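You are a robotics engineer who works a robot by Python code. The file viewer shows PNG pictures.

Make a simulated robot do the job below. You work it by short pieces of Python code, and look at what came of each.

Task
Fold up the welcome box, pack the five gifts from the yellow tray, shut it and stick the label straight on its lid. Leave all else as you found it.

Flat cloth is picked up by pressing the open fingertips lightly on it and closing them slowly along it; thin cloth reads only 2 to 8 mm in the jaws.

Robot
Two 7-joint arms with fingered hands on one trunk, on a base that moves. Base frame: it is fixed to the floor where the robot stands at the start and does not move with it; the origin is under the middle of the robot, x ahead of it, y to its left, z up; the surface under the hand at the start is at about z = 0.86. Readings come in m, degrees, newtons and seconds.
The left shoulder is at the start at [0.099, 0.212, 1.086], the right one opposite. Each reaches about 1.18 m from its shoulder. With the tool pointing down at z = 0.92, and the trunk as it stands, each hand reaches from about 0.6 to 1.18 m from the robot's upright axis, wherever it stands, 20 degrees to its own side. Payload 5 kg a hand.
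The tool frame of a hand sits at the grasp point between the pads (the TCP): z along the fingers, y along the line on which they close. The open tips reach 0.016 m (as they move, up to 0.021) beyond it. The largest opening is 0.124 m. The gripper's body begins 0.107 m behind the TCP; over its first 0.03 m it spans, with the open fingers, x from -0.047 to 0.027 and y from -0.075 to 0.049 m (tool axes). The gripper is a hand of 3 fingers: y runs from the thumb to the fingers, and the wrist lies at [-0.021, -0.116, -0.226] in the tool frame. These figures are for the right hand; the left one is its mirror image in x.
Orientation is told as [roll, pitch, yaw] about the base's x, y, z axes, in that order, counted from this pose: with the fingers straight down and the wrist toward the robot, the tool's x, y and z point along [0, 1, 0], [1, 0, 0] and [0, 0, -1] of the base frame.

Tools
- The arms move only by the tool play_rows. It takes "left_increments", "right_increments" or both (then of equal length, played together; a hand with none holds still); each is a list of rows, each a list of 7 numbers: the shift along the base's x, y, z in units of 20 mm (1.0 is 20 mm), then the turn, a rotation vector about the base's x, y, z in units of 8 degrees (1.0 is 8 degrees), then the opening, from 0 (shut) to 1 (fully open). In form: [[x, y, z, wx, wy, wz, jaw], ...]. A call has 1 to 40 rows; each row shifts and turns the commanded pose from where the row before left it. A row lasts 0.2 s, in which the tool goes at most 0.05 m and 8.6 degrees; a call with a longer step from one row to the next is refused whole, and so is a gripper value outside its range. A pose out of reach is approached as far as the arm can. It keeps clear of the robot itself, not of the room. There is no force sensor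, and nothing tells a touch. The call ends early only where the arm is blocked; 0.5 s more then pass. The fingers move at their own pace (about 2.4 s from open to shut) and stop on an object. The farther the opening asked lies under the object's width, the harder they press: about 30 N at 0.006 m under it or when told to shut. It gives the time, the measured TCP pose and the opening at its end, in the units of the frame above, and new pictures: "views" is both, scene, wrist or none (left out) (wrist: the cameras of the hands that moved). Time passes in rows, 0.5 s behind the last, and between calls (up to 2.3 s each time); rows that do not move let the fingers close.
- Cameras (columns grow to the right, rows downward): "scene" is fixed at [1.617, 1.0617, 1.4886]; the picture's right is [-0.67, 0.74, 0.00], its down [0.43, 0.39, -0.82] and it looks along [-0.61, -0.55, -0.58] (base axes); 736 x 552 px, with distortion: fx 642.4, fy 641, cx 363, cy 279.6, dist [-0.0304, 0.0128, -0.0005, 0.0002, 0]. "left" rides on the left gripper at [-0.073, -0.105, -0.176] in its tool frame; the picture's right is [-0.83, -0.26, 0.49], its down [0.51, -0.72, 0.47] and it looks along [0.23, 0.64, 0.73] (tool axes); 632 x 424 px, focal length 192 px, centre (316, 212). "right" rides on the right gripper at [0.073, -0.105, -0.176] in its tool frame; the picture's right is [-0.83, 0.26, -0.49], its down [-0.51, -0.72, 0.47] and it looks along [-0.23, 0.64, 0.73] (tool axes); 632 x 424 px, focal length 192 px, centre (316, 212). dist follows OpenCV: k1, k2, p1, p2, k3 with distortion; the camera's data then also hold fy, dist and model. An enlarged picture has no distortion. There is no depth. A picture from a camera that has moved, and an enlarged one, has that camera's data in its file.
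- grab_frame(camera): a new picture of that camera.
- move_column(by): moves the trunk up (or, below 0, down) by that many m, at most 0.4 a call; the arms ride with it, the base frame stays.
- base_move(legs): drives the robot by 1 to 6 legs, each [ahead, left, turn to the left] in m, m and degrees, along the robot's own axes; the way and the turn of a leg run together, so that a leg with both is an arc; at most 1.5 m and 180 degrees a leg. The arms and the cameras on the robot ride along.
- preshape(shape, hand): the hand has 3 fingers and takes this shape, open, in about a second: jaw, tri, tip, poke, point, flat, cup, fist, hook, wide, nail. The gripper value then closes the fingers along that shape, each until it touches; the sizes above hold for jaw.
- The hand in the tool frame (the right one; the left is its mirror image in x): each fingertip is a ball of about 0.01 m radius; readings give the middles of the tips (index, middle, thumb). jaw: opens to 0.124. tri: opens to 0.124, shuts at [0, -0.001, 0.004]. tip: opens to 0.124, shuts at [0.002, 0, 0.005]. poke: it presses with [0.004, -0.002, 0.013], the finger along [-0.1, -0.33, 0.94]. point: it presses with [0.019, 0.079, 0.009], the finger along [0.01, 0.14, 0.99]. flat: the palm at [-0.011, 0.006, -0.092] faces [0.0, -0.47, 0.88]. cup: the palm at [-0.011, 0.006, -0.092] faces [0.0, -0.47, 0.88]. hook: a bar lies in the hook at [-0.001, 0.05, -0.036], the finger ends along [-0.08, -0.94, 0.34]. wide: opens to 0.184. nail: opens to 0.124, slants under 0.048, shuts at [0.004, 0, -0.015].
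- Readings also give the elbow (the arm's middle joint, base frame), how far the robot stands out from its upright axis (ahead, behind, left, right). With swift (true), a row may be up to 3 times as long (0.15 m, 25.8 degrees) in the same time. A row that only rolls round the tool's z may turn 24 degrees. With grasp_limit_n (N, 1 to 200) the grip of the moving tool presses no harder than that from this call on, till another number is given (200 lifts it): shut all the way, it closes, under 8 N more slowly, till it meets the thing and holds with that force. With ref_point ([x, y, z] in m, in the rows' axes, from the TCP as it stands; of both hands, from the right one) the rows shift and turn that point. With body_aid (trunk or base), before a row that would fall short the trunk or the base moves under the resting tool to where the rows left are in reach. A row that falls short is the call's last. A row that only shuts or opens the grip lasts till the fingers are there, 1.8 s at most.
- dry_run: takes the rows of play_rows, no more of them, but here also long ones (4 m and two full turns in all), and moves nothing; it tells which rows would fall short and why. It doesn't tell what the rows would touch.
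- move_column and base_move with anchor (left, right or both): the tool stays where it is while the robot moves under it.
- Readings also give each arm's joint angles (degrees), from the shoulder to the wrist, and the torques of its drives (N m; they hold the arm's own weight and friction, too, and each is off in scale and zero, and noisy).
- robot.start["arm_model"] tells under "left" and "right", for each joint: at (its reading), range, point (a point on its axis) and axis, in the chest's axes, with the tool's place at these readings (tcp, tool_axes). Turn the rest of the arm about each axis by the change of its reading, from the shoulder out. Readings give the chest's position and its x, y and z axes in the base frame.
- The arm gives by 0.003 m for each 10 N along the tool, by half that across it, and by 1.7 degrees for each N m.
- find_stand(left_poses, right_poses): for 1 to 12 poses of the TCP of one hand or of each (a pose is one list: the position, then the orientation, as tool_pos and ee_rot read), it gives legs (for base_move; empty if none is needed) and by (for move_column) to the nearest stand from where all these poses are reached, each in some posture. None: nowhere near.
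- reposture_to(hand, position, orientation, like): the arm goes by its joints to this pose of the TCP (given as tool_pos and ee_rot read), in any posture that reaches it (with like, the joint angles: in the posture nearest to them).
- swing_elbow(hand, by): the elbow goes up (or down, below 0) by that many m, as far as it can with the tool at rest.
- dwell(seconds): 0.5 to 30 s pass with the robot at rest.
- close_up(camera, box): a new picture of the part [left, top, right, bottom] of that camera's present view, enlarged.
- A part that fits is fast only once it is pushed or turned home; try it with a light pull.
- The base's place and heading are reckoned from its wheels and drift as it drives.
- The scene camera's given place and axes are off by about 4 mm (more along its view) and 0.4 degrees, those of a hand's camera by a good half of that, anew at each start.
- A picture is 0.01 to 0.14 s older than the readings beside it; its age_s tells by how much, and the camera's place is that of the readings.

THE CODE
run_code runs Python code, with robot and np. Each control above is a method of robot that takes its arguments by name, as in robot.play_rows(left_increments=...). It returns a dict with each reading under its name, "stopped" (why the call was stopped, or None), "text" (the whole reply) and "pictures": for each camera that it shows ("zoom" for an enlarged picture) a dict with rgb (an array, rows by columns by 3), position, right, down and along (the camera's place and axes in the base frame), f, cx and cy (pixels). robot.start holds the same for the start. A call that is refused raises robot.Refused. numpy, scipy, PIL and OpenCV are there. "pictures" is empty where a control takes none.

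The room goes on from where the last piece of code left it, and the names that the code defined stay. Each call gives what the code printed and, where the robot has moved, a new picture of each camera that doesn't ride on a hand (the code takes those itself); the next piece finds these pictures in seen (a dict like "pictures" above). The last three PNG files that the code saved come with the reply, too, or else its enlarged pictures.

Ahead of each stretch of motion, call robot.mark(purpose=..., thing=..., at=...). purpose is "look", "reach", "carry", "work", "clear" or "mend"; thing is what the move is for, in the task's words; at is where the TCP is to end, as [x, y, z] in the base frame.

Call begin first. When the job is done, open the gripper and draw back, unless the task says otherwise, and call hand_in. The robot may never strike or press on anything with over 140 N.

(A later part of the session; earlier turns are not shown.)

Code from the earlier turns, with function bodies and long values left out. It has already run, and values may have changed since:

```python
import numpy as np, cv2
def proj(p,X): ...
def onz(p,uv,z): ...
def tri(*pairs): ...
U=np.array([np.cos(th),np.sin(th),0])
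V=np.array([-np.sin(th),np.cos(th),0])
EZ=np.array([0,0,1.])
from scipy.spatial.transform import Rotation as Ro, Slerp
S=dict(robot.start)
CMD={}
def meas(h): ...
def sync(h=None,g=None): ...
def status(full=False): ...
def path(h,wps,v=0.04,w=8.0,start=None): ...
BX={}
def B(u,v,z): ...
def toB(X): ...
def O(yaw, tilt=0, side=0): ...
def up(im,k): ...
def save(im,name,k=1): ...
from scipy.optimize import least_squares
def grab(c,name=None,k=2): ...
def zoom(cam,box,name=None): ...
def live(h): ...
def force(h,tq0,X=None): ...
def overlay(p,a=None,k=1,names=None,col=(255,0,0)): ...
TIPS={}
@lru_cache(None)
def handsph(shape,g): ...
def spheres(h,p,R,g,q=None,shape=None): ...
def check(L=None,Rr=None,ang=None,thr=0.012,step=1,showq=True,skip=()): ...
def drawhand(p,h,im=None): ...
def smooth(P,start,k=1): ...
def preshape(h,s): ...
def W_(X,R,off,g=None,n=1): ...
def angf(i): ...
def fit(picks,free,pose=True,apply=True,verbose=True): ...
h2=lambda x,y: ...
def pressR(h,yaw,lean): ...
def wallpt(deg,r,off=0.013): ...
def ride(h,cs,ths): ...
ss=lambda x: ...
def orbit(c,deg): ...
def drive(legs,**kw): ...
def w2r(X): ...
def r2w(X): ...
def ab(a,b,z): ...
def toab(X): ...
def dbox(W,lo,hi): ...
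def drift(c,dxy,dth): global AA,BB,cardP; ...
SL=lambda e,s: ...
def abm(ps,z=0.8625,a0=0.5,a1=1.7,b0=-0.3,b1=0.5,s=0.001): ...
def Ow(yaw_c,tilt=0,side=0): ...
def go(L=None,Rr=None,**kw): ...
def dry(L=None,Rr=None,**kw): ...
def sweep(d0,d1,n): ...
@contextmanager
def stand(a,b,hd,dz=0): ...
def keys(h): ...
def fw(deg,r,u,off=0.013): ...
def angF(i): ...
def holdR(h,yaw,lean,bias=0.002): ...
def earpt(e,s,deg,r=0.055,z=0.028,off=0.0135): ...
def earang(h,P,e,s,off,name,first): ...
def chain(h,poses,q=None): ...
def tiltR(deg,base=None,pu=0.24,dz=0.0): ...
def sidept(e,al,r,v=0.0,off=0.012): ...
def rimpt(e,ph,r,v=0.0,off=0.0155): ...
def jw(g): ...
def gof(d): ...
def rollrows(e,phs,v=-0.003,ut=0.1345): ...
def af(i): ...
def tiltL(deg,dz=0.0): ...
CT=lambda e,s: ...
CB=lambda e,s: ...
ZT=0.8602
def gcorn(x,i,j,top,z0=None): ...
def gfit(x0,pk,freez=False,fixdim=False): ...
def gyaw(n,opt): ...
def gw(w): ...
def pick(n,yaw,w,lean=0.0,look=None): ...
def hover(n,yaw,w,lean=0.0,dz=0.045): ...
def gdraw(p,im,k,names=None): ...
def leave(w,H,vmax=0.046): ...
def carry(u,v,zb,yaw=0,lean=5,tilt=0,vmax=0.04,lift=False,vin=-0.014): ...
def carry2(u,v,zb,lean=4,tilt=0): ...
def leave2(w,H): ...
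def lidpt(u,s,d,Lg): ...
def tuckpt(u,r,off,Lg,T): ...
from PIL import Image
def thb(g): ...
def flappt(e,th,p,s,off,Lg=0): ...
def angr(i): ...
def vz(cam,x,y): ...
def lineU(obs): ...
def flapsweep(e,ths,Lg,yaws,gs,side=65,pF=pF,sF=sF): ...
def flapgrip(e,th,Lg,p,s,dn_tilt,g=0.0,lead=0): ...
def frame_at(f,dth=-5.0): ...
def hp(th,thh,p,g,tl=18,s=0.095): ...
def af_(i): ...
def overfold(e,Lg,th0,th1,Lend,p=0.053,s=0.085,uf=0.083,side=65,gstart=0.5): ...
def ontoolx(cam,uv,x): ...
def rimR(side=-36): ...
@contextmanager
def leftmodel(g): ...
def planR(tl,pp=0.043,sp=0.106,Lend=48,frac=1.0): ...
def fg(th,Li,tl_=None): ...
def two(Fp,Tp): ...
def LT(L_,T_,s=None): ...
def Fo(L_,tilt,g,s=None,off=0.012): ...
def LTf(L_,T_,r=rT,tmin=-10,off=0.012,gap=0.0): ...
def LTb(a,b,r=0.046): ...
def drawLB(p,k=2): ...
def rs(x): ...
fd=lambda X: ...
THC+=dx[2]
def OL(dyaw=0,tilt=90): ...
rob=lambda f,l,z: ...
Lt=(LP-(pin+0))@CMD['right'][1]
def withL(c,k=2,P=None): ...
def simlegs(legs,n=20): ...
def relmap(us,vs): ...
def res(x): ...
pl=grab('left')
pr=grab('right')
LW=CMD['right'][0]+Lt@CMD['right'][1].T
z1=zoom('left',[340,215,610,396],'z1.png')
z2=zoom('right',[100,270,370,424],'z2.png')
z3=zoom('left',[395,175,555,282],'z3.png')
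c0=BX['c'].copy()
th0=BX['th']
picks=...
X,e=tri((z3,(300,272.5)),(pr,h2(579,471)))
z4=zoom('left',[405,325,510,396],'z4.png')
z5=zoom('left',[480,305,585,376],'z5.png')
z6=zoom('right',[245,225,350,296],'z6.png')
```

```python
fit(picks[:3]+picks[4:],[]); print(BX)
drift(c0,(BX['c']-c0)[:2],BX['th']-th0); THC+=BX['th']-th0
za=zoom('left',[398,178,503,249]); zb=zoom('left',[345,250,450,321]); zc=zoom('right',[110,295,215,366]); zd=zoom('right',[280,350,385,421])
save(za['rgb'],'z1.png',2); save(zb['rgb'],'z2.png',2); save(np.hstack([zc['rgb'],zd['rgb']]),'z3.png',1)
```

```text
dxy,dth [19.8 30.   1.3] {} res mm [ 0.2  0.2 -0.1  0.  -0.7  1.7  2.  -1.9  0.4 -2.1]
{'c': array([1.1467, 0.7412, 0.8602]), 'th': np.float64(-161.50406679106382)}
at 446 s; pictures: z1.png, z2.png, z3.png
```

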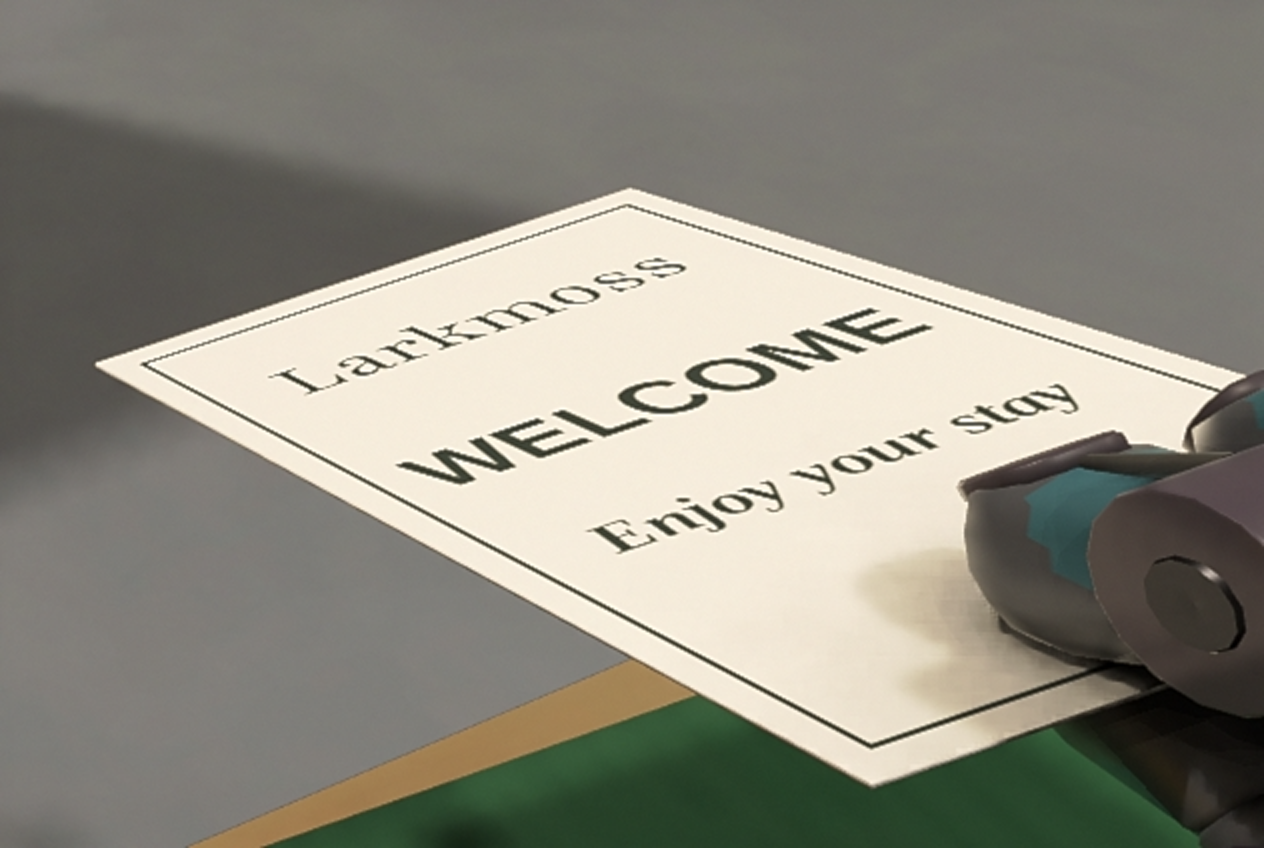

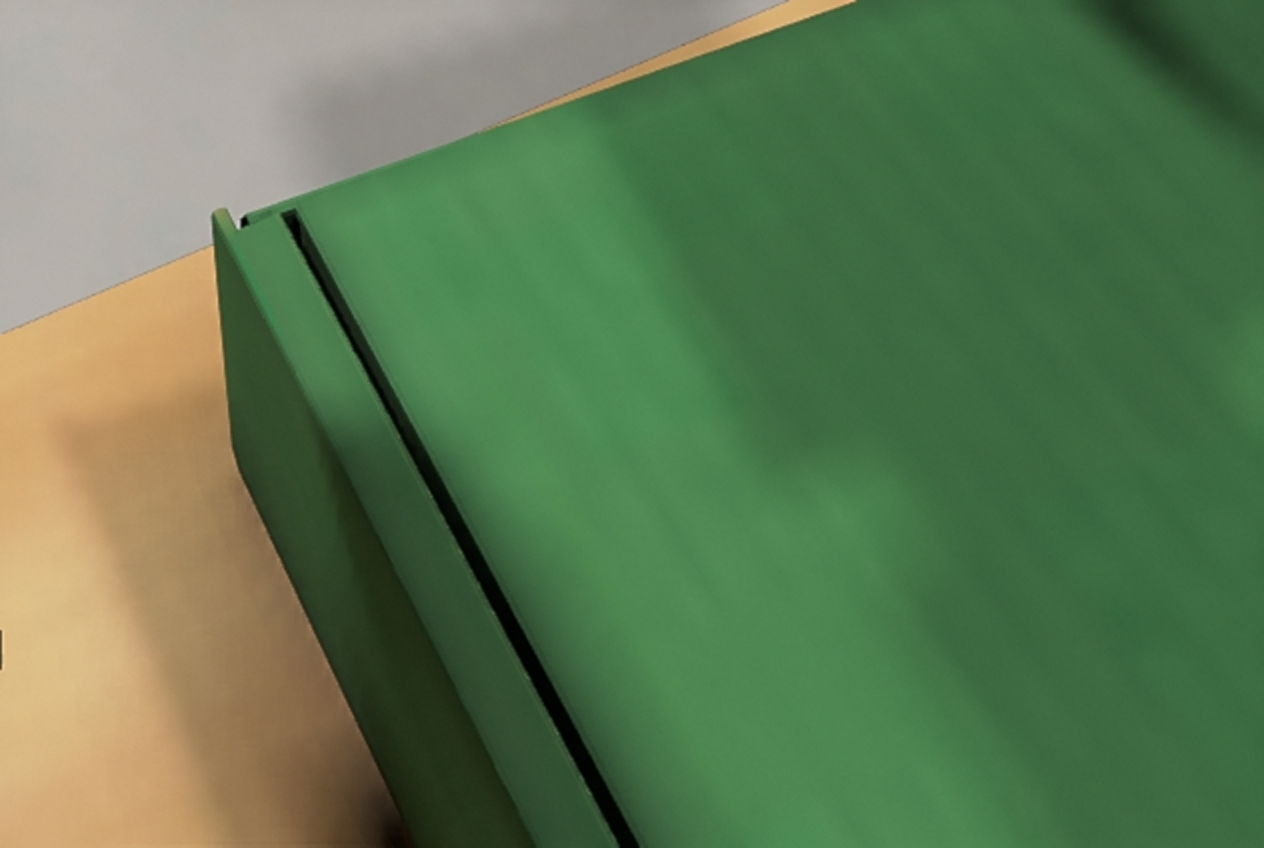

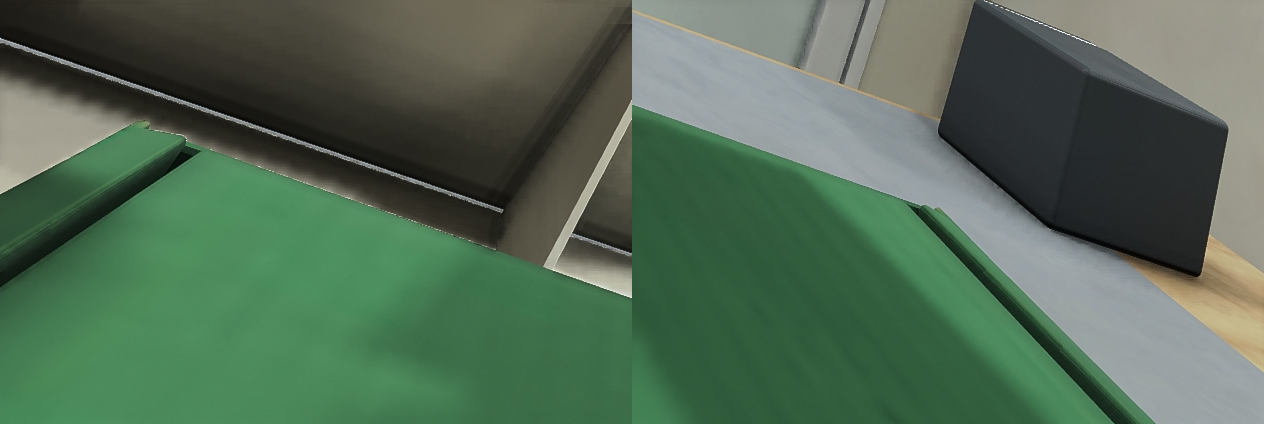

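```python
def labP(x,W,L):
    Rl=Ro.from_rotvec(x[3:6],degrees=True).as_matrix()
    return x[:3]/1000+np.array([[W/2,0,0],[W/2,0,L],[-W/2,0,L],[-W/2,0,0]])@Rl.T  # NL,FL,FR,NR in tool frame
def fitlab(pts,edges,x0=None,WL=None):
    p,R=meas('right')
    def f(x):
        W,L=WL if WL else x[6:8]/1000
        P=p+labP(x,W,L)@R.T; r=[]
        for c,i,uv in pts: r+=list((proj(c,P[i])-uv)/c['f']*((P[i]-c['position'])@c['along'])*1000)
        for c,i,j,uv in edges:
            a,b=proj(c,P[i]),proj(c,P[j]); d=(b-a)/np.linalg.norm(b-a); e=np.array(uv)-a
            r.append((d[0]*e[1]-d[1]*e[0])/c['f']*(((P[i]+P[j])/2-c['position'])@c['along'])*1000)
        return np.r_[r,(x[6:8]-[76,114])*0.01]
    s=least_squares(f,np.array([0,0,-3,5,2,0,76,114.]) if x0 is None else x0); print('label',s.x.round(1),'res',s.fun[:-2].round(1)); return s.x
xl=fitlab([(za,1,h2(96,363.5)),(za,2,h2(630,188)),(za,0,h2(873,787)),(z6,1,(49,275)),(z6,2,(320.5,407)),(z6,0,(262,57))],[(za,0,3,h2(1160,686)),(za,2,3,h2(1245,377)),(z6,2,3,(478,326)),(z6,0,3,(420,148))])
Lt=labP(xl,xl[6]/1000,xl[7]/1000); print(Lt); LW=CMD['right'][0]+Lt@CMD['right'][1].T; print(toB(LW))
zl=ZT+0.082
def ed(nm,pp):
    X=np.array([toB(onz(c,uv,zl)) for c,uv in pp]); d=X[-1]-X[0]; print(nm,X.round(4).tolist(),round(np.degrees(np.arctan2(d[1],d[0])),2))
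ed('hinge L',[(zb,h2(246,215)),(zb,h2(858,0)),(za,h2(696,694))])
ed('hinge R',[(zc,(202,151)),(zc,(631,297)),(zd,(0,106)),(zd,(272,203))])
ed('front L',[(z4,(158,329)),(z4,(631,147)),(z5,(509,143))])
ed('left L',[(z4,(158,329)),(z4,(0,50)),(zb,h2(640,847)),(zb,h2(298,213))])
```

```text
label [ -0.7   1.2  -2.6   5.9   1.5  -0.2  76.7 114.3] res [-1.   0.7 -0.9  0.3 -0.9  0.2  1.   0.   1.3 -0.2  1.1  0.3 -0.  -0.3 -0.1  0.5]
[[ 0.0376  0.0011 -0.0036]
 [ 0.0406 -0.0106  0.1101]
 [-0.0361 -0.0104  0.1121]
 [-0.0391  0.0013 -0.0016]]
[[-0.0369 -0.003   0.2066]
 [-0.0365  0.1045  0.1678]
 [ 0.0402  0.1041  0.1677]
 [ 0.0398 -0.0034  0.2065]]
hinge L [[-0.1187, 0.0799, 0.082], [-0.0214, 0.0801, 0.082], [0.0552, 0.0802, 0.082]] 0.12
hinge R [[-0.1129, 0.075, 0.082], [-0.0388, 0.077, 0.082], [0.0419, 0.0752, 0.082], [0.1088, 0.0739, 0.082]] -0.29
front L [[-0.1106, -0.077, 0.082], [-0.0106, -0.0769, 0.082], [0.0604, -0.0771, 0.082]] -0.02
left L [[-0.1106, -0.077, 0.082], [-0.1119, -0.0276, 0.082], [-0.1116, -0.0117, 0.082], [-0.1116, 0.0775, 0.082]] 90.39
at 446 s; pictures: none, as the robot has not moved
```

```python
import os,glob
print(sorted([(os.path.getmtime(f),f) for f in glob.glob('*.png')]))
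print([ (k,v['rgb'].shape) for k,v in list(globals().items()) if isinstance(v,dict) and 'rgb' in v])
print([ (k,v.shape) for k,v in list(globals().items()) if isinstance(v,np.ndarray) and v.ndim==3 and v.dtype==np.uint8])
```

```text
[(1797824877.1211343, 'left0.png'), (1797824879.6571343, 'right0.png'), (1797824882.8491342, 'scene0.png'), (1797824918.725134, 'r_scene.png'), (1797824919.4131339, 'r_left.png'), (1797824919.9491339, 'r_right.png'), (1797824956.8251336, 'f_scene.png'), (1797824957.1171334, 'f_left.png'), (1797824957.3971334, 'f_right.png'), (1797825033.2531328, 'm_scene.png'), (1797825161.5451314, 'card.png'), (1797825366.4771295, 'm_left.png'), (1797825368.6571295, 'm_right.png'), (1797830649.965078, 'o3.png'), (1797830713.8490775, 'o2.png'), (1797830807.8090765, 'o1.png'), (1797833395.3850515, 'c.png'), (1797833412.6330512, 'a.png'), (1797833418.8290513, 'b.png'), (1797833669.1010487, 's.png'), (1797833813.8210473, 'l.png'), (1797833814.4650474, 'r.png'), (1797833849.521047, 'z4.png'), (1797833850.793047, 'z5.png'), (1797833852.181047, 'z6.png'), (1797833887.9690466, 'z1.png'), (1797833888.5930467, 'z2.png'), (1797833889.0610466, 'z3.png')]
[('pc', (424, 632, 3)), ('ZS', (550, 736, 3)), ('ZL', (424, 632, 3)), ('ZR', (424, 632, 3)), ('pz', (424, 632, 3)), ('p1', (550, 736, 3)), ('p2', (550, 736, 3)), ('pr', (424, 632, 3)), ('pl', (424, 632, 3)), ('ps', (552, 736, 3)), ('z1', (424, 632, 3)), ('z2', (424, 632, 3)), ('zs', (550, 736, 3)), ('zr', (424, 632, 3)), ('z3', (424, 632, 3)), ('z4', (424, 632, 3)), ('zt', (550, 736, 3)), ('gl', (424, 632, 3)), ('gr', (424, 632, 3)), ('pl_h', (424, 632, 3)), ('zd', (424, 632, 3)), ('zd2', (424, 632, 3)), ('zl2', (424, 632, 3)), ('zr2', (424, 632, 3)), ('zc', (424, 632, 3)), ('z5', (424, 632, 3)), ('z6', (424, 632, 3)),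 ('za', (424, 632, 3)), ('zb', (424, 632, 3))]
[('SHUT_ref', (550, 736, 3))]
at 446 s; pictures: none, as the robot has not moved
```

```python
im=np.array(Image.open('card.png').convert('RGB')); print(im.shape); save(im,'cardv.png',1)
```

```text
(1214, 1678, 3)
at 446 s; pictures: cardv.png
```

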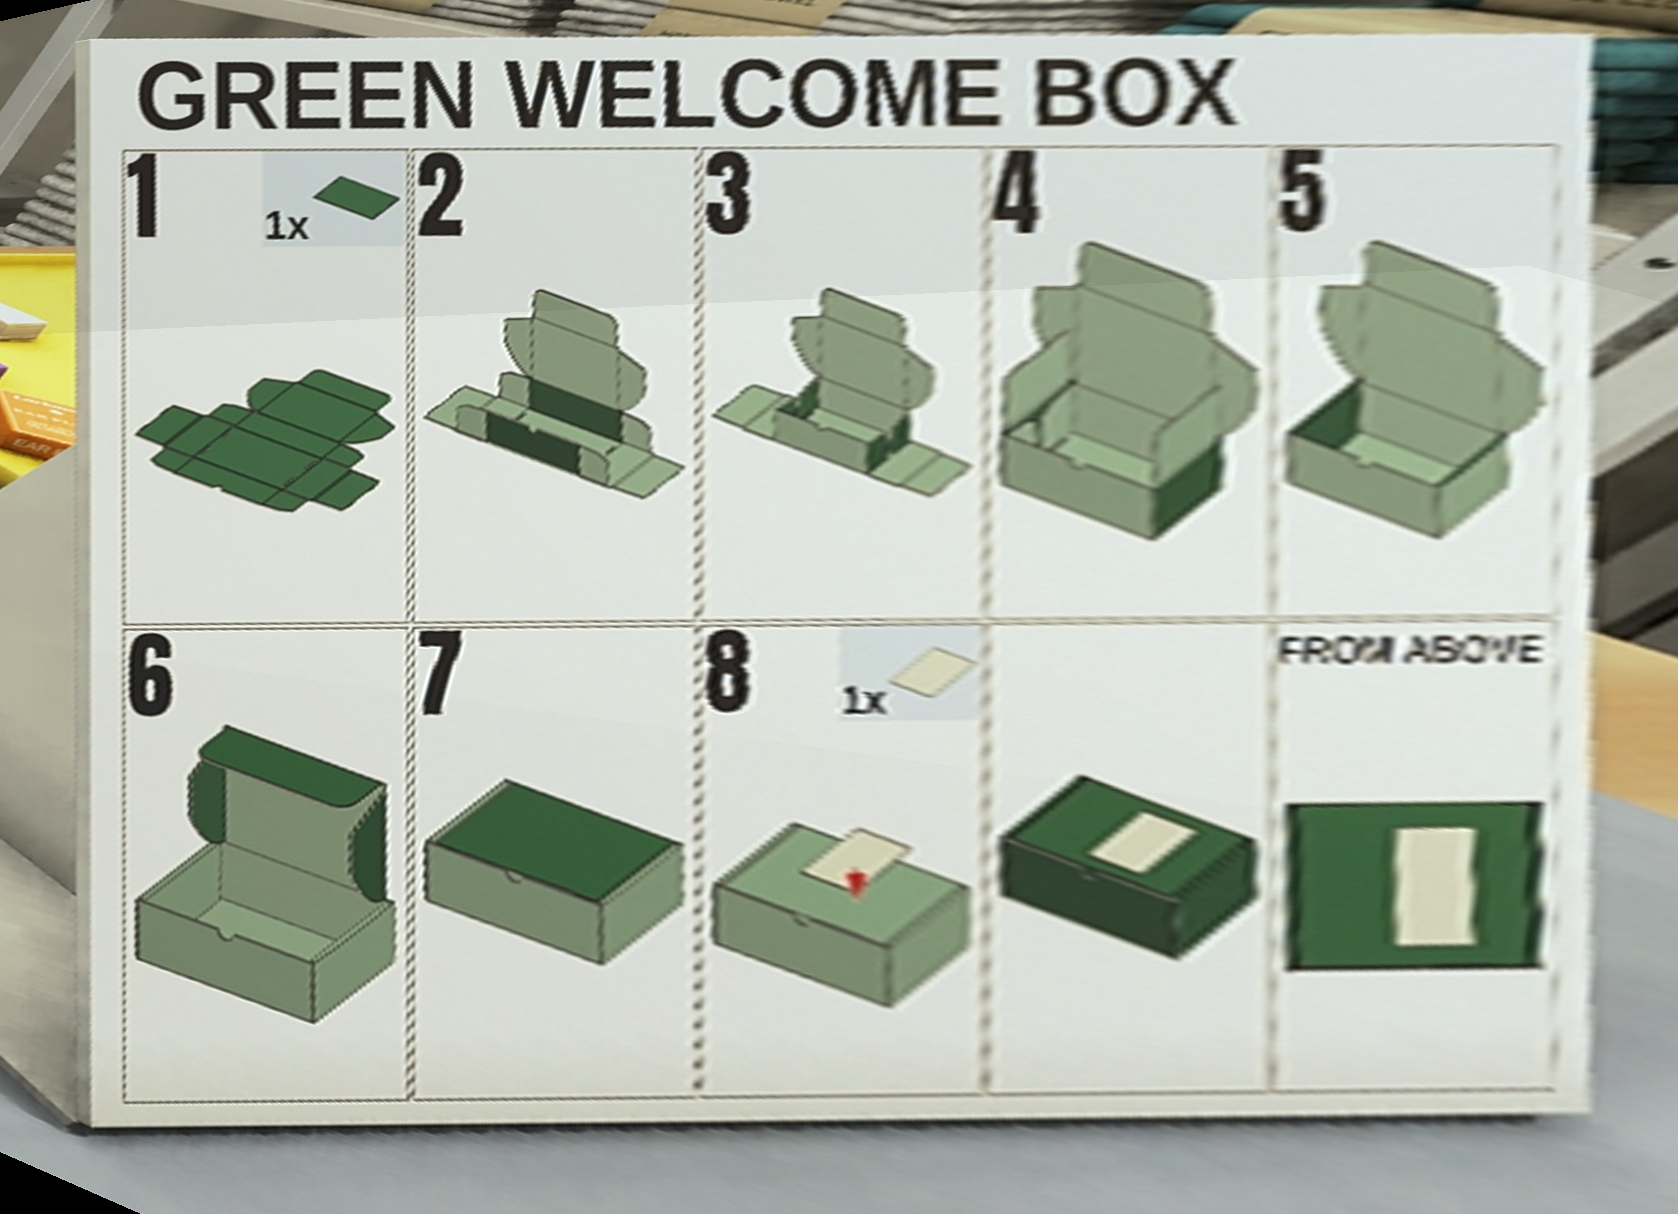

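```python
robot.mark(purpose='reach',thing='label',at=[float(v) for v in B(0.0185,0.048,0.12)])
preshape('left','poke'); status(True)
pr=grab('right','r.png',2); pl=grab('left')
n,W,r=spheres('right',*CMD['right']); im=up(pl['rgb'],2)
for k,w,rr in zip(n,W,r):
    if k[:2]=='th':
        uv=(proj(pl,w)+.5)*2-.5; cv2.circle(im,tuple(int(x) for x in uv),int(2*pl['f']*rr/((w-pl['position'])@pl['along'])),(255,0,0),1)
save(im,'l.png')
```

```text
left poke [[-0.0067, -0.0054, 0.0006], [0.0133, -0.0041, -0.0501], [-0.0234, 0.0052, -0.0442]] 0.0
t 447.7 stopped None
left [1.3391 0.7657 1.0752] [-20.3  -9.4 -72.2] w 0.0 err mm [-0.5  0.   0.2] deg [-0.1 -0.   0. ]
   q [97.4, 62.7, -69.8, 127.4, 50.2, -62.1, 75.6] elb [1.6767, 1.2683, 1.1977]
   tips [[-0.0067, -0.0054, 0.0006], [0.0133, -0.0041, -0.0501], [-0.0234, 0.0052, -0.0442]] tq [32.98, 8.48, 21.65, 5.54, -0.54, 1.05, -0.13]
right [1.1446 0.7409 1.0646] [ -0.4 -75.9 -72.8] w 0.0001 err mm [-1.1 -0.9 -0.4] deg [ 0.1 -0.   0.1]
   q [17.7, -4.2, -19.9, 130.6, -60.0, -17.7, 44.6] elb [0.8479, 1.2947, 0.786]
   tips [[0.0094, 0.0053, 0.0043], [-0.0151, 0.006, 0.0055], [0.0006, -0.0104, 0.0036]] tq [5.84, -7.89, -3.43, 16.63, -0.29, 0.29, -0.1]
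at 448 s; pictures: scene, r.png, l.png
```

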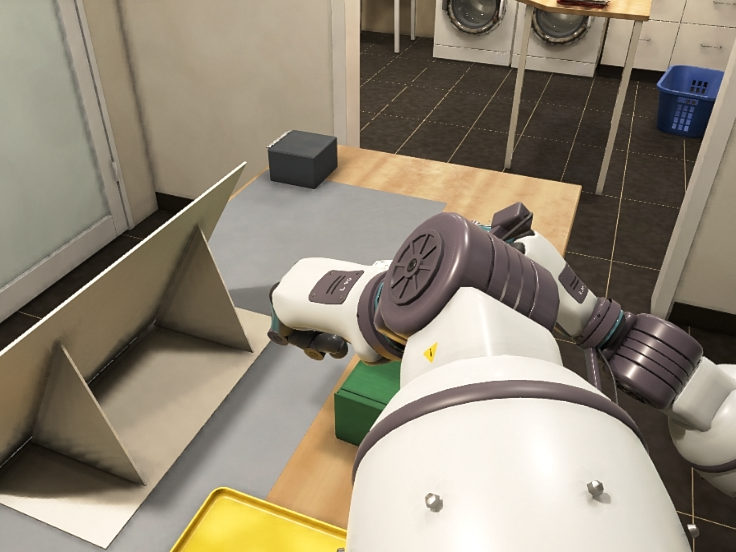

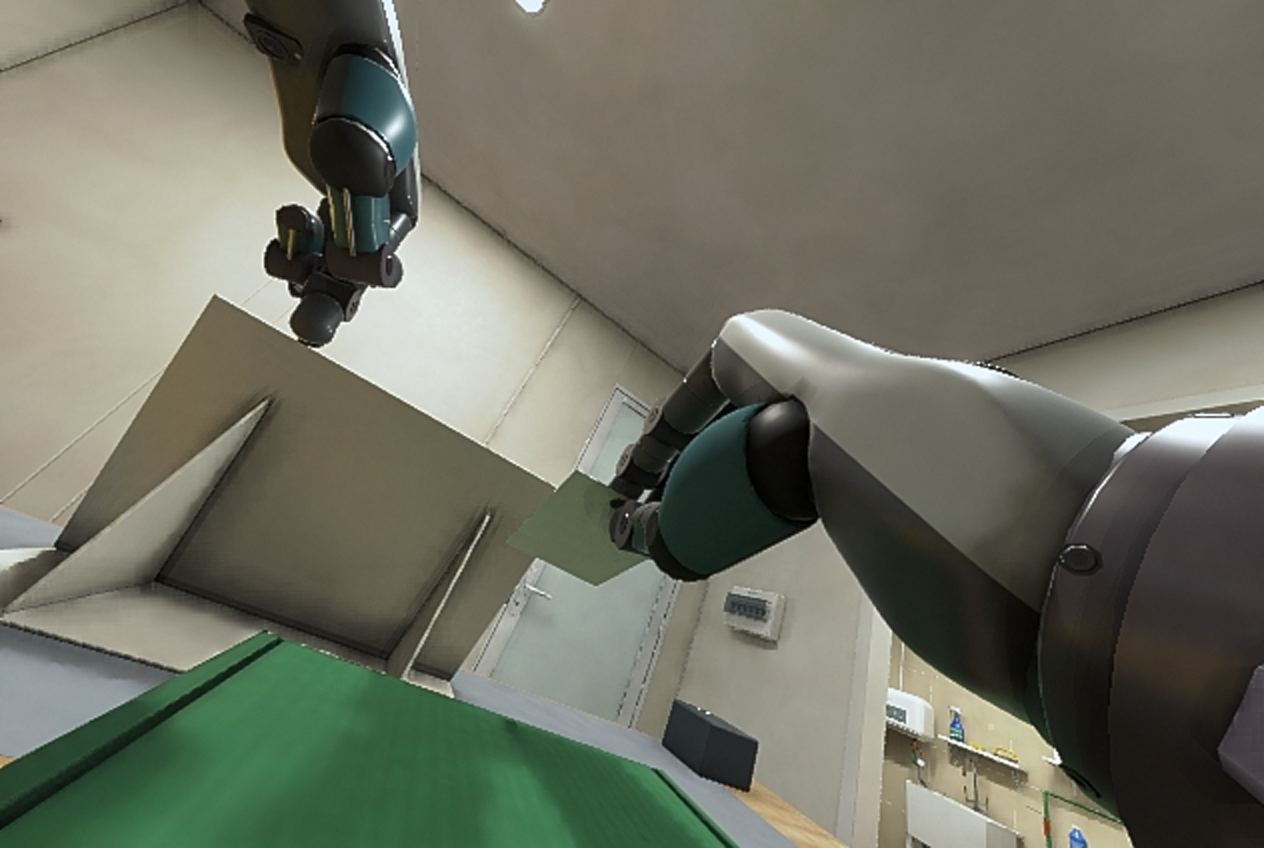

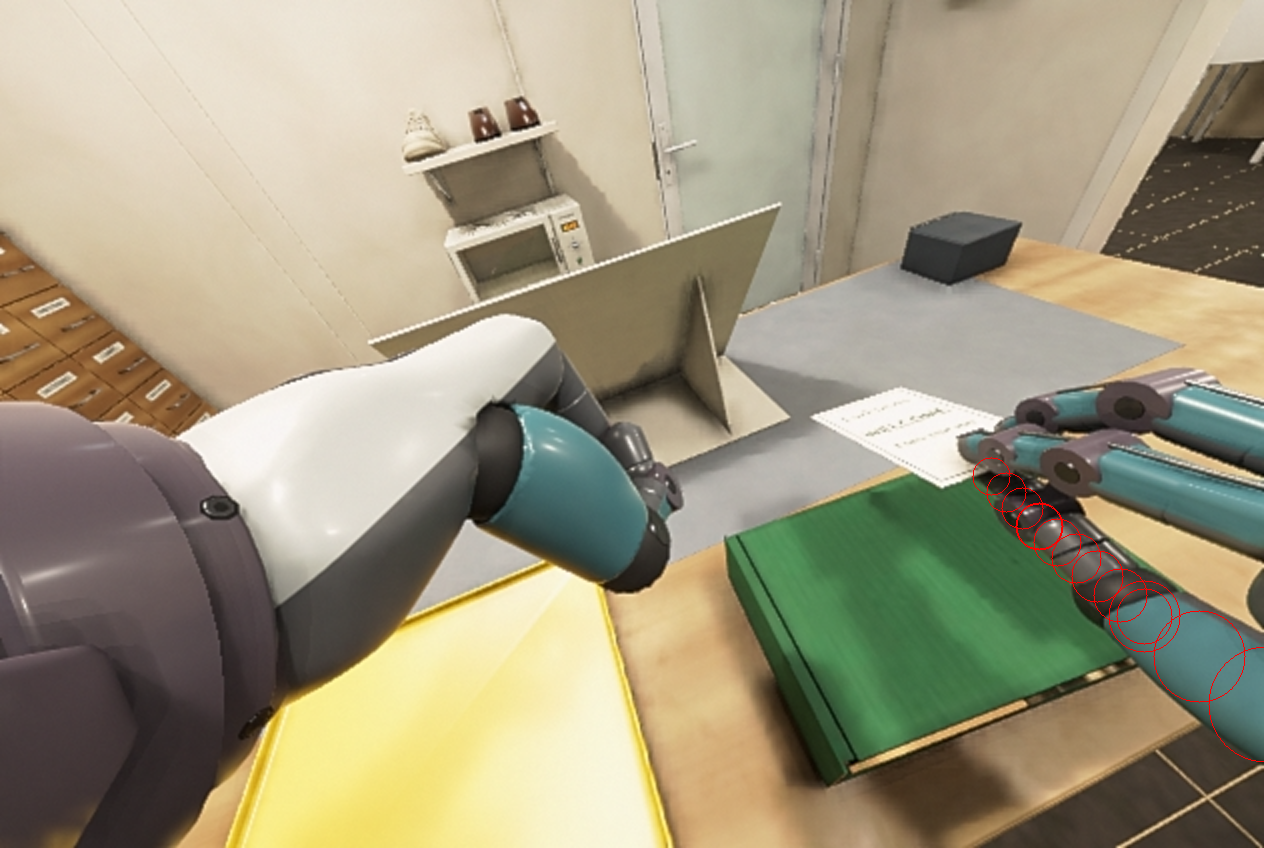

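```python
TIPS['poke']=[[0.0067,-0.0054,0.0006],[-0.0133,-0.0041,-0.0501],[0.0234,0.0052,-0.0442]]; handsph.cache_clear()
TP=np.array([-0.0067,-0.0054,0.0006]); lp=lambda X,R:X-R@TP
def rpose(far,slope):
    ex=(Lt[2]+Lt[3]-Lt[0]-Lt[1]); ex/=np.linalg.norm(ex); ey=(Lt[1]+Lt[2]-Lt[0]-Lt[3]); ey/=np.linalg.norm(ey)
    At=np.c_[ex,ey,np.cross(ex,ey)]; s=np.radians(slope); wy=V*np.cos(s)-EZ*np.sin(s)
    R=np.c_[U,wy,np.cross(U,wy)]@At.T; return far-R@((Lt[1]+Lt[2])/2),R
pH,RH=rpose(B(0.0185,0.0557,0.087),19.5); pT,RT=rpose(B(0.0185,0.0557,0.081),19.5); print(toB(pT))
n,W,r=spheres('right',pT,RT,0.0); Wb=toB(W)
for g in(0,0.06,0.1):
    n,W,r=spheres('right',pT,RT,g); d=dbox(ab(0,0,0)*0+W,[0,0,0],[0,0,0]) if 0 else np.linalg.norm(np.maximum(0,np.abs(toB(W)-[0,0,0.041])-[0.1235,0.081,0.041]),axis=1)-r; print(g,n[d.argmin()],d.min().round(4))
def camat(c,h,p,R):
    p0,R0_=meas(h); M=R@R0_.T; q=dict(c); q['position']=p+M@(c['position']-p0)
    for k in('right','down','along'): q[k]=M@c[k]
    return q
LWh=pH+Lt@RH.T
for yaw,tilt,side,X in((35,15,0,B(0.0,0.047,0.135)),(55,15,-10,B(0.0,0.047,0.135)),(70,15,-20,B(0.0,0.047,0.135)),(55,15,-10,B(0.0185,0.047,0.12)),(70,15,-20,B(0.0185,0.047,0.12))):
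    R=O(yaw,tilt,side); c=camat(pl,'left',lp(X,R),R); print(yaw,tilt,side,toB(c['position']).round(3),(2*proj(c,LWh)).round().tolist())
    check(path('left',[(lp(X,R),R)]),path('right',[(pH,RH)]))
```

```text
[ 0.0178 -0.0498  0.1174]
0 th1 0.0054
0.06 th1 0.0021
0.1 th1 -0.0002
35 15 0 [-0.076 -0.089  0.286] [[851.0, 598.0], [665.0, 585.0], [700.0, 478.0], [863.0, 435.0]]
('right', 'L') rows 2-6 min 10 mm at 2 th1 ['th1']
('right', 'T') rows 2-6 min 10 mm at 2 th1 ['th1']
left 7 q [ 97.  42. -77. 112.  62. -45.  20.] elbowB [-0.5504 -0.2143  0.2916]
right 7 q [  2. -23.  -7. 128. -69.  13.  47.] elbowB [-0.0342 -0.7273 -0.0159]
55 15 -10 [-0.047 -0.091  0.296] [[801.0, 693.0], [644.0, 578.0], [718.0, 491.0], [896.0, 532.0]]
('right', 'L') rows 2-5 min 10 mm at 2 th1 ['th1']
('right', 'T') rows 2-5 min 10 mm at 2 th1 ['th1']
left 6 q [ 95.  43. -76. 116.  46. -51.  52.] elbowB [-0.553  -0.2203  0.2793]
right 6 q [  2. -23.  -7. 128. -69.  13.  47.] elbowB [-0.0342 -0.7273 -0.0159]
70 15 -20 [-0.037 -0.089  0.3  ] [[737.0, 741.0], [628.0, 571.0], [726.0, 511.0], [890.0, 619.0]]
('right', 'L') rows 2-5 min 10 mm at 2 th1 ['th1']
('right', 'T') rows 2-5 min 10 mm at 2 th1 ['th1']
left 6 q [ 92.  43. -76. 119.  36. -56.  75.] elbowB [-0.5569 -0.2284  0.2657]
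right 6 q [  2. -23.  -7. 128. -69.  13.  47.] elbowB [-0.0342 -0.7273 -0.0159]
55 15 -10 [-0.029 -0.091  0.281] [[764.0, 730.0], [613.0, 591.0], [695.0, 496.0], [875.0, 546.0]]
('right', 'L') rows 2-5 min 10 mm at 2 th1 ['th1']
('right', 'T') rows 2-5 min 10 mm at 2 th1 ['th1']
left 6 q [ 94.  40. -77. 115.  44. -51.  53.] elbowB [-0.5382 -0.2122  0.2698]
right 6 q [  2. -23.  -7. 128. -69.  13.  47.] elbowB [-0.0342 -0.7273 -0.0159]
70 15 -20 [-0.018 -0.089  0.285] [[687.0, 764.0], [595.0, 574.0], [701.0, 510.0], [861.0, 628.0]]
('right', 'L') rows 2-5 min 10 mm at 2 th1 ['th1']
('right', 'T') rows 2-5 min 10 mm at 2 th1 ['th1']
left 6 q [ 92.  41. -77. 118.  33. -56.  76.] elbowB [-0.5416 -0.2203  0.2554]
right 6 q [  2. -23.  -7. 128. -69.  13.  47.] elbowB [-0.0342 -0.7273 -0.0159]
at 448 s; pictures: none, as the robot has not moved
```

```python
SL=21.0
pH,RH=rpose(B(0.0185,0.0557,0.087),SL); RL=O(40,15,0)
PR=path('right',[(pH+EZ*0.02,RH,0,5),(pH,RH,0,3)]); PR=smooth(PR,CMD['right'])
PL=path('left',[(lp(B(-0.05,0.045,0.17),RL),RL,1,7),(lp(B(-0.012,0.047,0.135),RL),RL,1,2)]); PL=smooth(PL,CMD['left'])
check(PL,PR)
robot.mark(purpose='carry',thing='label',at=[float(v) for v in pH])
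go(PL,PR); status(True)
pl=grab('left'); pr=grab('right'); p,R=meas('right'); LW=p+Lt@R.T; print(toB(LW))
save(withL(dict(pl,rgb=overlay(pl,names=['L'])),2,LW),'l.png'); save(withL(dict(pr,rgb=overlay(pr,names=['L'])),2,LW),'r.png')
```

```text
left 9 q [ 96.  43. -77. 114.  56. -47.  28.] elbowB [-0.5581 -0.2213  0.2891]
right 9 q [  3. -20.  -9. 129. -75.   8.  54.] elbowB [-0.0137 -0.7267 -0.0251]
every row is in reach
t 450.8 stopped None
left [1.1764 0.6895 0.9943] [   0.2  -14.9 -121.4] w 0.0 err mm [ 0.3 -3.1 -2.9] deg [-0.  -0.2  0.2]
   q [99.2, 43.4, -80.4, 113.9, 55.7, -45.6, 29.5] elb [1.6079, 1.1222, 1.1664]
   tips [[-0.0057, -0.0077, 0.0], [0.0126, -0.0046, -0.058], [-0.0234, 0.0052, -0.0442]] tq [40.65, 5.7, 22.59, 7.02, -0.06, 1.3, -0.11]
right [1.1102 0.7808 0.9855] [ -0.6 -74.7 -72.2] w 0.0001 err mm [-4.1 -1.  -0.9] deg [ 0.2 -0.   0.2]
   q [12.2, 11.5, -26.1, 129.6, -88.8, -27.4, 81.9] elb [0.712, 1.3006, 0.7967]
   tips [[0.0093, 0.0057, 0.0042], [-0.0164, 0.0054, 0.0054], [0.0006, -0.0104, 0.0036]] tq [3.43, 0.48, 0.61, 17.67, -0.49, -0.59, -0.02]
[[-0.0156 -0.0515  0.1272]
 [-0.0161  0.0551  0.0859]
 [ 0.0606  0.0554  0.0858]
 [ 0.0611 -0.0512  0.1271]]
at 451 s; pictures: scene, l.png, r.png
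```

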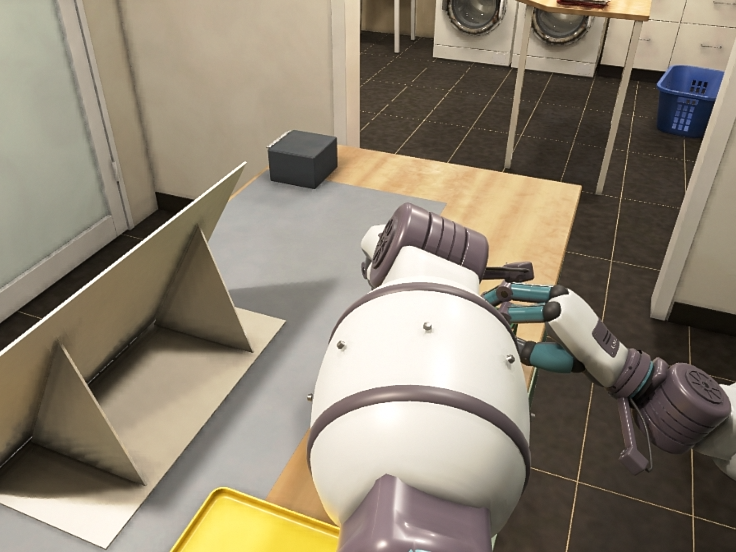

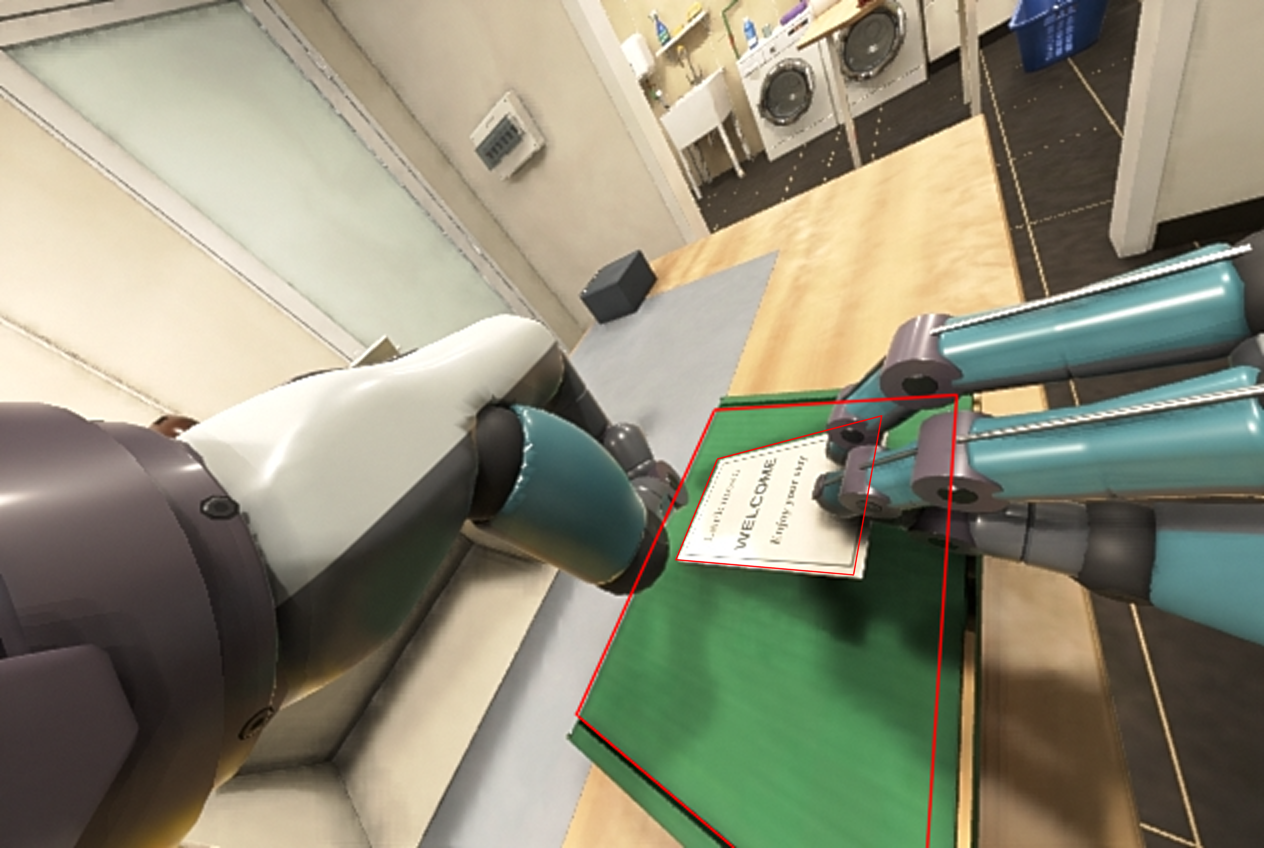

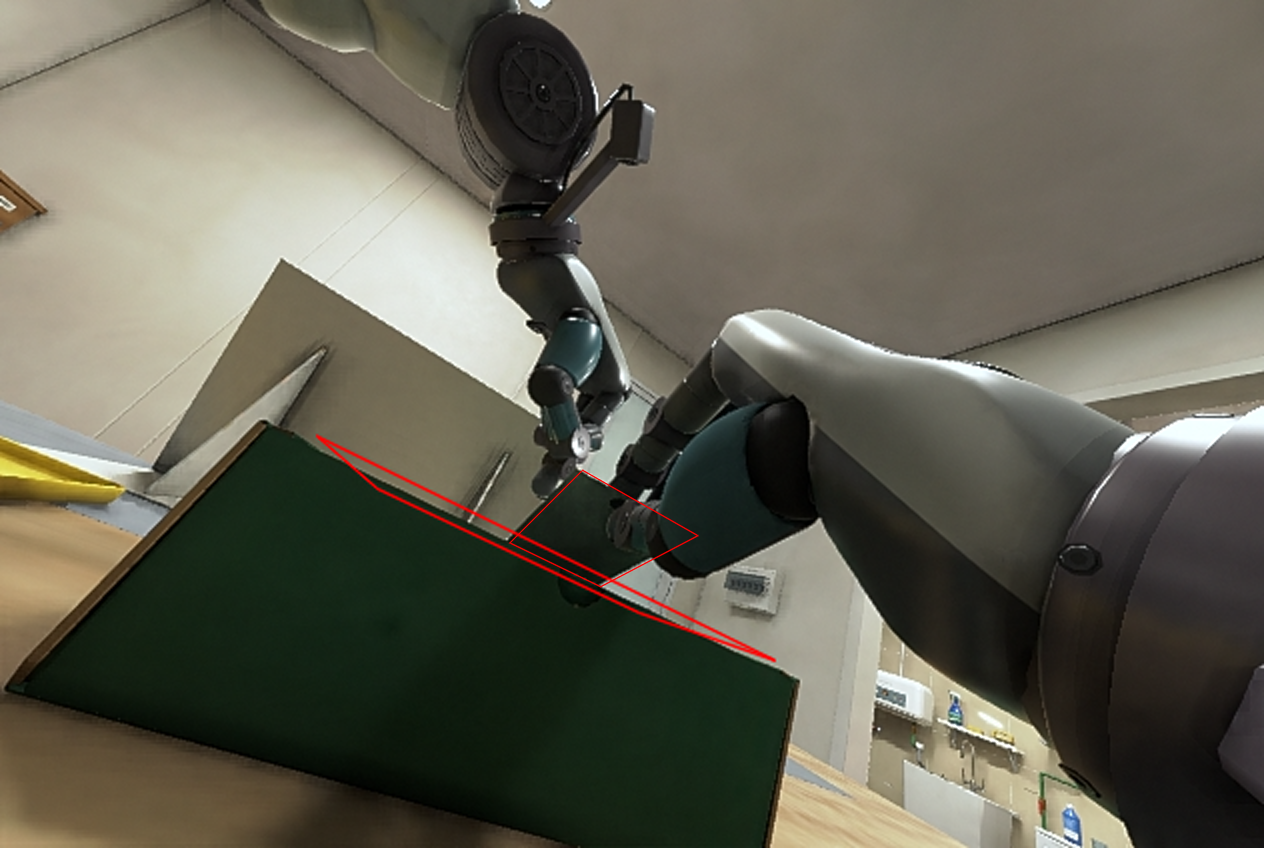

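```python
za=zoom('left',[325,185,485,292]); zb=zoom('left',[270,330,375,401]); zc=zoom('left',[420,170,525,241]); zd=zoom('left',[430,340,535,411])
save(za['rgb'],'z1.png',2); save(np.hstack([zb['rgb'],zc['rgb']]),'z2.png',1); save(zd['rgb'],'z3.png',1)
```

```text
at 451 s; pictures: z1.png, z2.png, z3.png
```

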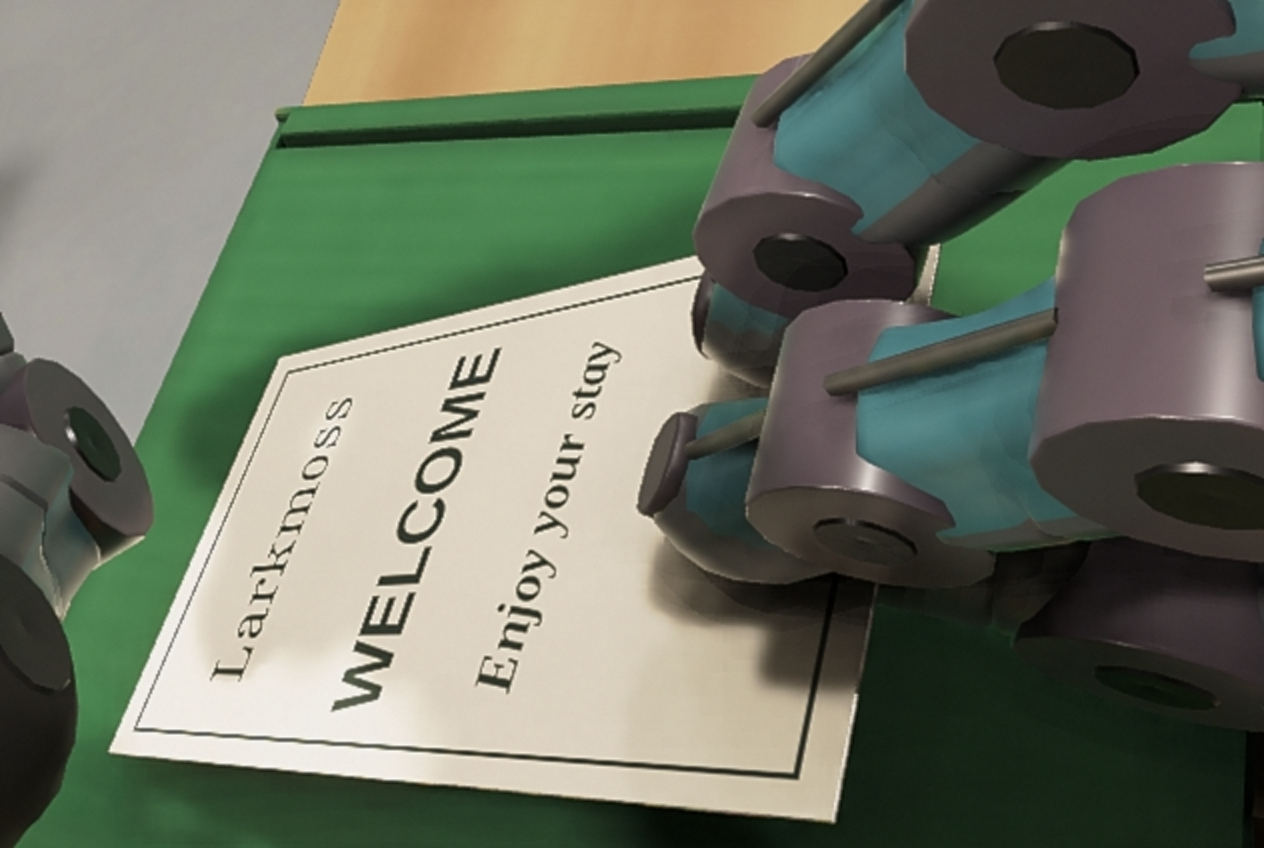

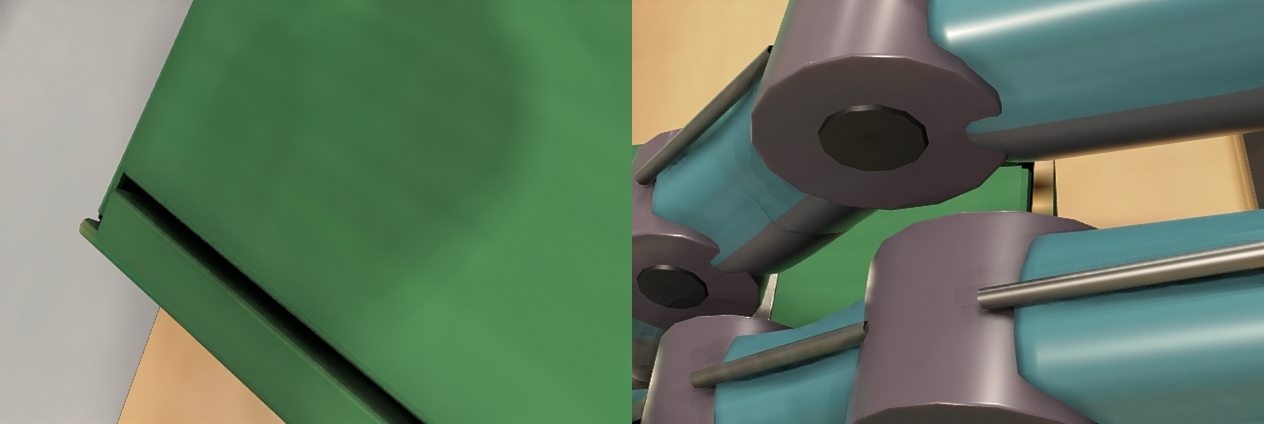

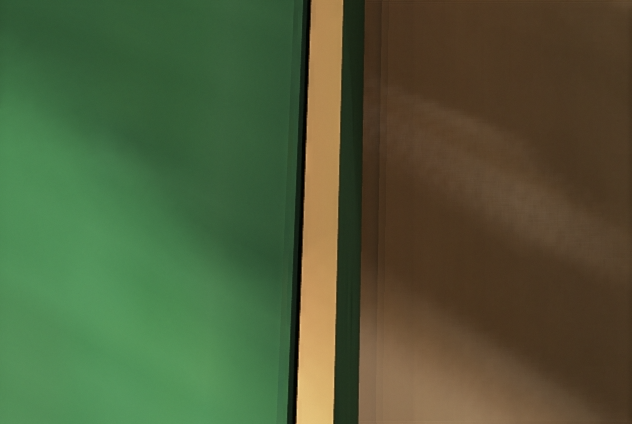

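```python
zl=ZT+0.081
ed('hinge',[(zb,(120,174)),(zb,(191,0)),(za,h2(135,441)),(za,h2(271,148))])
ed('front',[(zd,(293,423)),(zd,(308,0)),(zc,(1028-632,168))])
ed('left',[(zb,(419,420)),(zb,(126,174))]); ed('right',[(zc,(1022-632,168)),(za,h2(733,128)),(za,h2(280,148))])
def fitW(pts,edges,P0):
    c0=P0.mean(0)
    def PP(x): return c0+x[:3]/1000+(P0-c0)@Ro.from_rotvec(x[3:],degrees=True).as_matrix().T
    def f(x):
        P=PP(x); r=[]
        for c,i,uv in pts: r+=list((proj(c,P[i])-uv)/c['f']*((P[i]-c['position'])@c['along'])*1000)
        for c,i,j,uv in edges:
            a,b=proj(c,P[i]),proj(c,P[j]); d=(b-a)/np.linalg.norm(b-a); e=np.array(uv)-a
            r.append((d[0]*e[1]-d[1]*e[0])/c['f']*(((P[i]+P[j])/2-c['position'])@c['along'])*1000)
        return np.r_[r,x*[.02,.02,.1,.1,.1,.02]]
    s=least_squares(f,np.zeros(6)); print(s.x.round(1),s.fun[:-6].round(2)); P=toB(PP(s.x)); print(P.round(4)); d=P[2]-P[1]; e=P[1]-P[0]; print('angle',np.degrees(np.arctan2(d[1],d[0])).round(2),np.degrees(np.arctan2(-e[0],e[1])).round(2)); return P
P=fitW([(za,1,h2(109,752)),(za,2,h2(279,358)),(za,0,h2(835,822))],[(za,0,3,h2(941,247)),(za,2,3,h2(699,255))],LW)
```

```text
hinge [[-0.1125, 0.0767, 0.081], [-0.0829, 0.0782, 0.081], [0.0418, 0.0777, 0.081], [0.1145, 0.0766, 0.081]] -0.01
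front [[-0.0691, -0.0797, 0.081], [-0.0278, -0.0796, 0.081], [0.1127, -0.0793, 0.081]] 0.13
left [[-0.112, 0.0087, 0.081], [-0.1119, 0.0754, 0.081]] 89.88
right [[0.1127, -0.0784, 0.081], [0.1135, -0.0119, 0.081], [0.1143, 0.0745, 0.081]] 89.4
[-0.5  2.8 -1.1 -0.1 -1.5 -0.4] [-0.09  0.09  0.11 -0.13  0.07 -0.02  0.12 -0.06]
[[-0.0159 -0.0543  0.1264]
 [-0.0166  0.0527  0.0863]
 [ 0.0601  0.0524  0.0843]
 [ 0.0608 -0.0546  0.1245]]
angle -0.19 0.36
at 451 s; pictures: none, as the robot has not moved
```

```python
TP=np.array(S['left_fingertips'][0]); tipL=lambda: meas('left')[0]+meas('left')[1]@np.array(S['left_fingertips'][0])
print(toB(tipL())); errL=meas('left')[0]-CMD['left'][0]
tqL=np.array(S['left_joint torques']); tqR=np.array(S['right_joint torques'])
pr_=CMD['right'][0]-U*0.003-EZ*0.0048
PR=path('right',[(pr_,None,0,4)])
X=B(0.0195,0.0445,0.0930); pc_=lp(X,RL)-errL*0.7
PL=path('left',[(pc_+EZ*0.014,RL,1,3),(pc_+EZ*0.003,RL,1,2),(pc_,RL,1,2)]); PL=smooth(PL,CMD['left'])
check(PL,PR,skip=('L','T','F'))
robot.mark(purpose='work',thing='label',at=[float(v) for v in pc_])
go(PL,PR); status(True); print('tip',toB(tipL()),'F',force('left',tqL),force('right',tqR))
p,R=meas('right'); LW=p+Lt@R.T; print(toB(LW))
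pl=grab('left'); pr=grab('right'); za=zoom('left',[305,185,485,305]); zb=zoom('right',[225,205,385,312])
save(za['rgb'],'z1.png',2); save(zb['rgb'],'z2.png',2)
```

```text
[-0.0138  0.0493  0.1321]
('L-R', '') rows 3-6 min 27 mm at 6 th1/idx3 ['th1/idx3']
left 7 q [ 97.  40. -82. 113.  50. -45.  33.] elbowB [-0.5345 -0.2056  0.282 ]
right 7 q [ 12.  11. -27. 129. -91. -28.  83.] elbowB [ 0.2315 -0.6679 -0.0664]
every row is in reach
t 452.7 stopped None
left [1.143  0.6865 0.9573] [   0.2  -15.  -121.4] w 0.0 err mm [-0.1  0.9  0.1] deg [-0.1 -0.2  0.2]
   q [95.6, 39.7, -80.9, 112.8, 49.2, -45.8, 33.0] elb [1.5914, 1.1051, 1.1369]
   tips [[-0.0057, -0.0077, 0.0], [0.0126, -0.0046, -0.058], [-0.0234, 0.0052, -0.0442]] tq [39.34, 5.57, 21.1, 8.08, 0.1, 0.78, -0.1]
right [1.1125 0.7822 0.9807] [ -0.7 -74.7 -72.1] w 0.0001 err mm [-4.7 -0.5 -0.9] deg [ 0.2 -0.   0.2]
   q [13.0, 12.8, -27.5, 129.0, -89.5, -29.4, 83.1] elb [0.702, 1.2898, 0.7953]
   tips [[0.0095, 0.005, 0.0055], [-0.0164, 0.0054, 0.0054], [0.0006, -0.0104, 0.0036]] tq [3.0, 2.13, 1.42, 17.65, -0.54, -0.57, -0.08]
tip [0.0189 0.0415 0.0951] F [1.3 1.3 1.5] [-0.3  0.3  0.2]
[[-0.0182 -0.0521  0.1224]
 [-0.0187  0.0545  0.0811]
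 [ 0.058   0.0548  0.081 ]
 [ 0.0585 -0.0518  0.1223]]
at 453 s; pictures: scene, z1.png, z2.png
```

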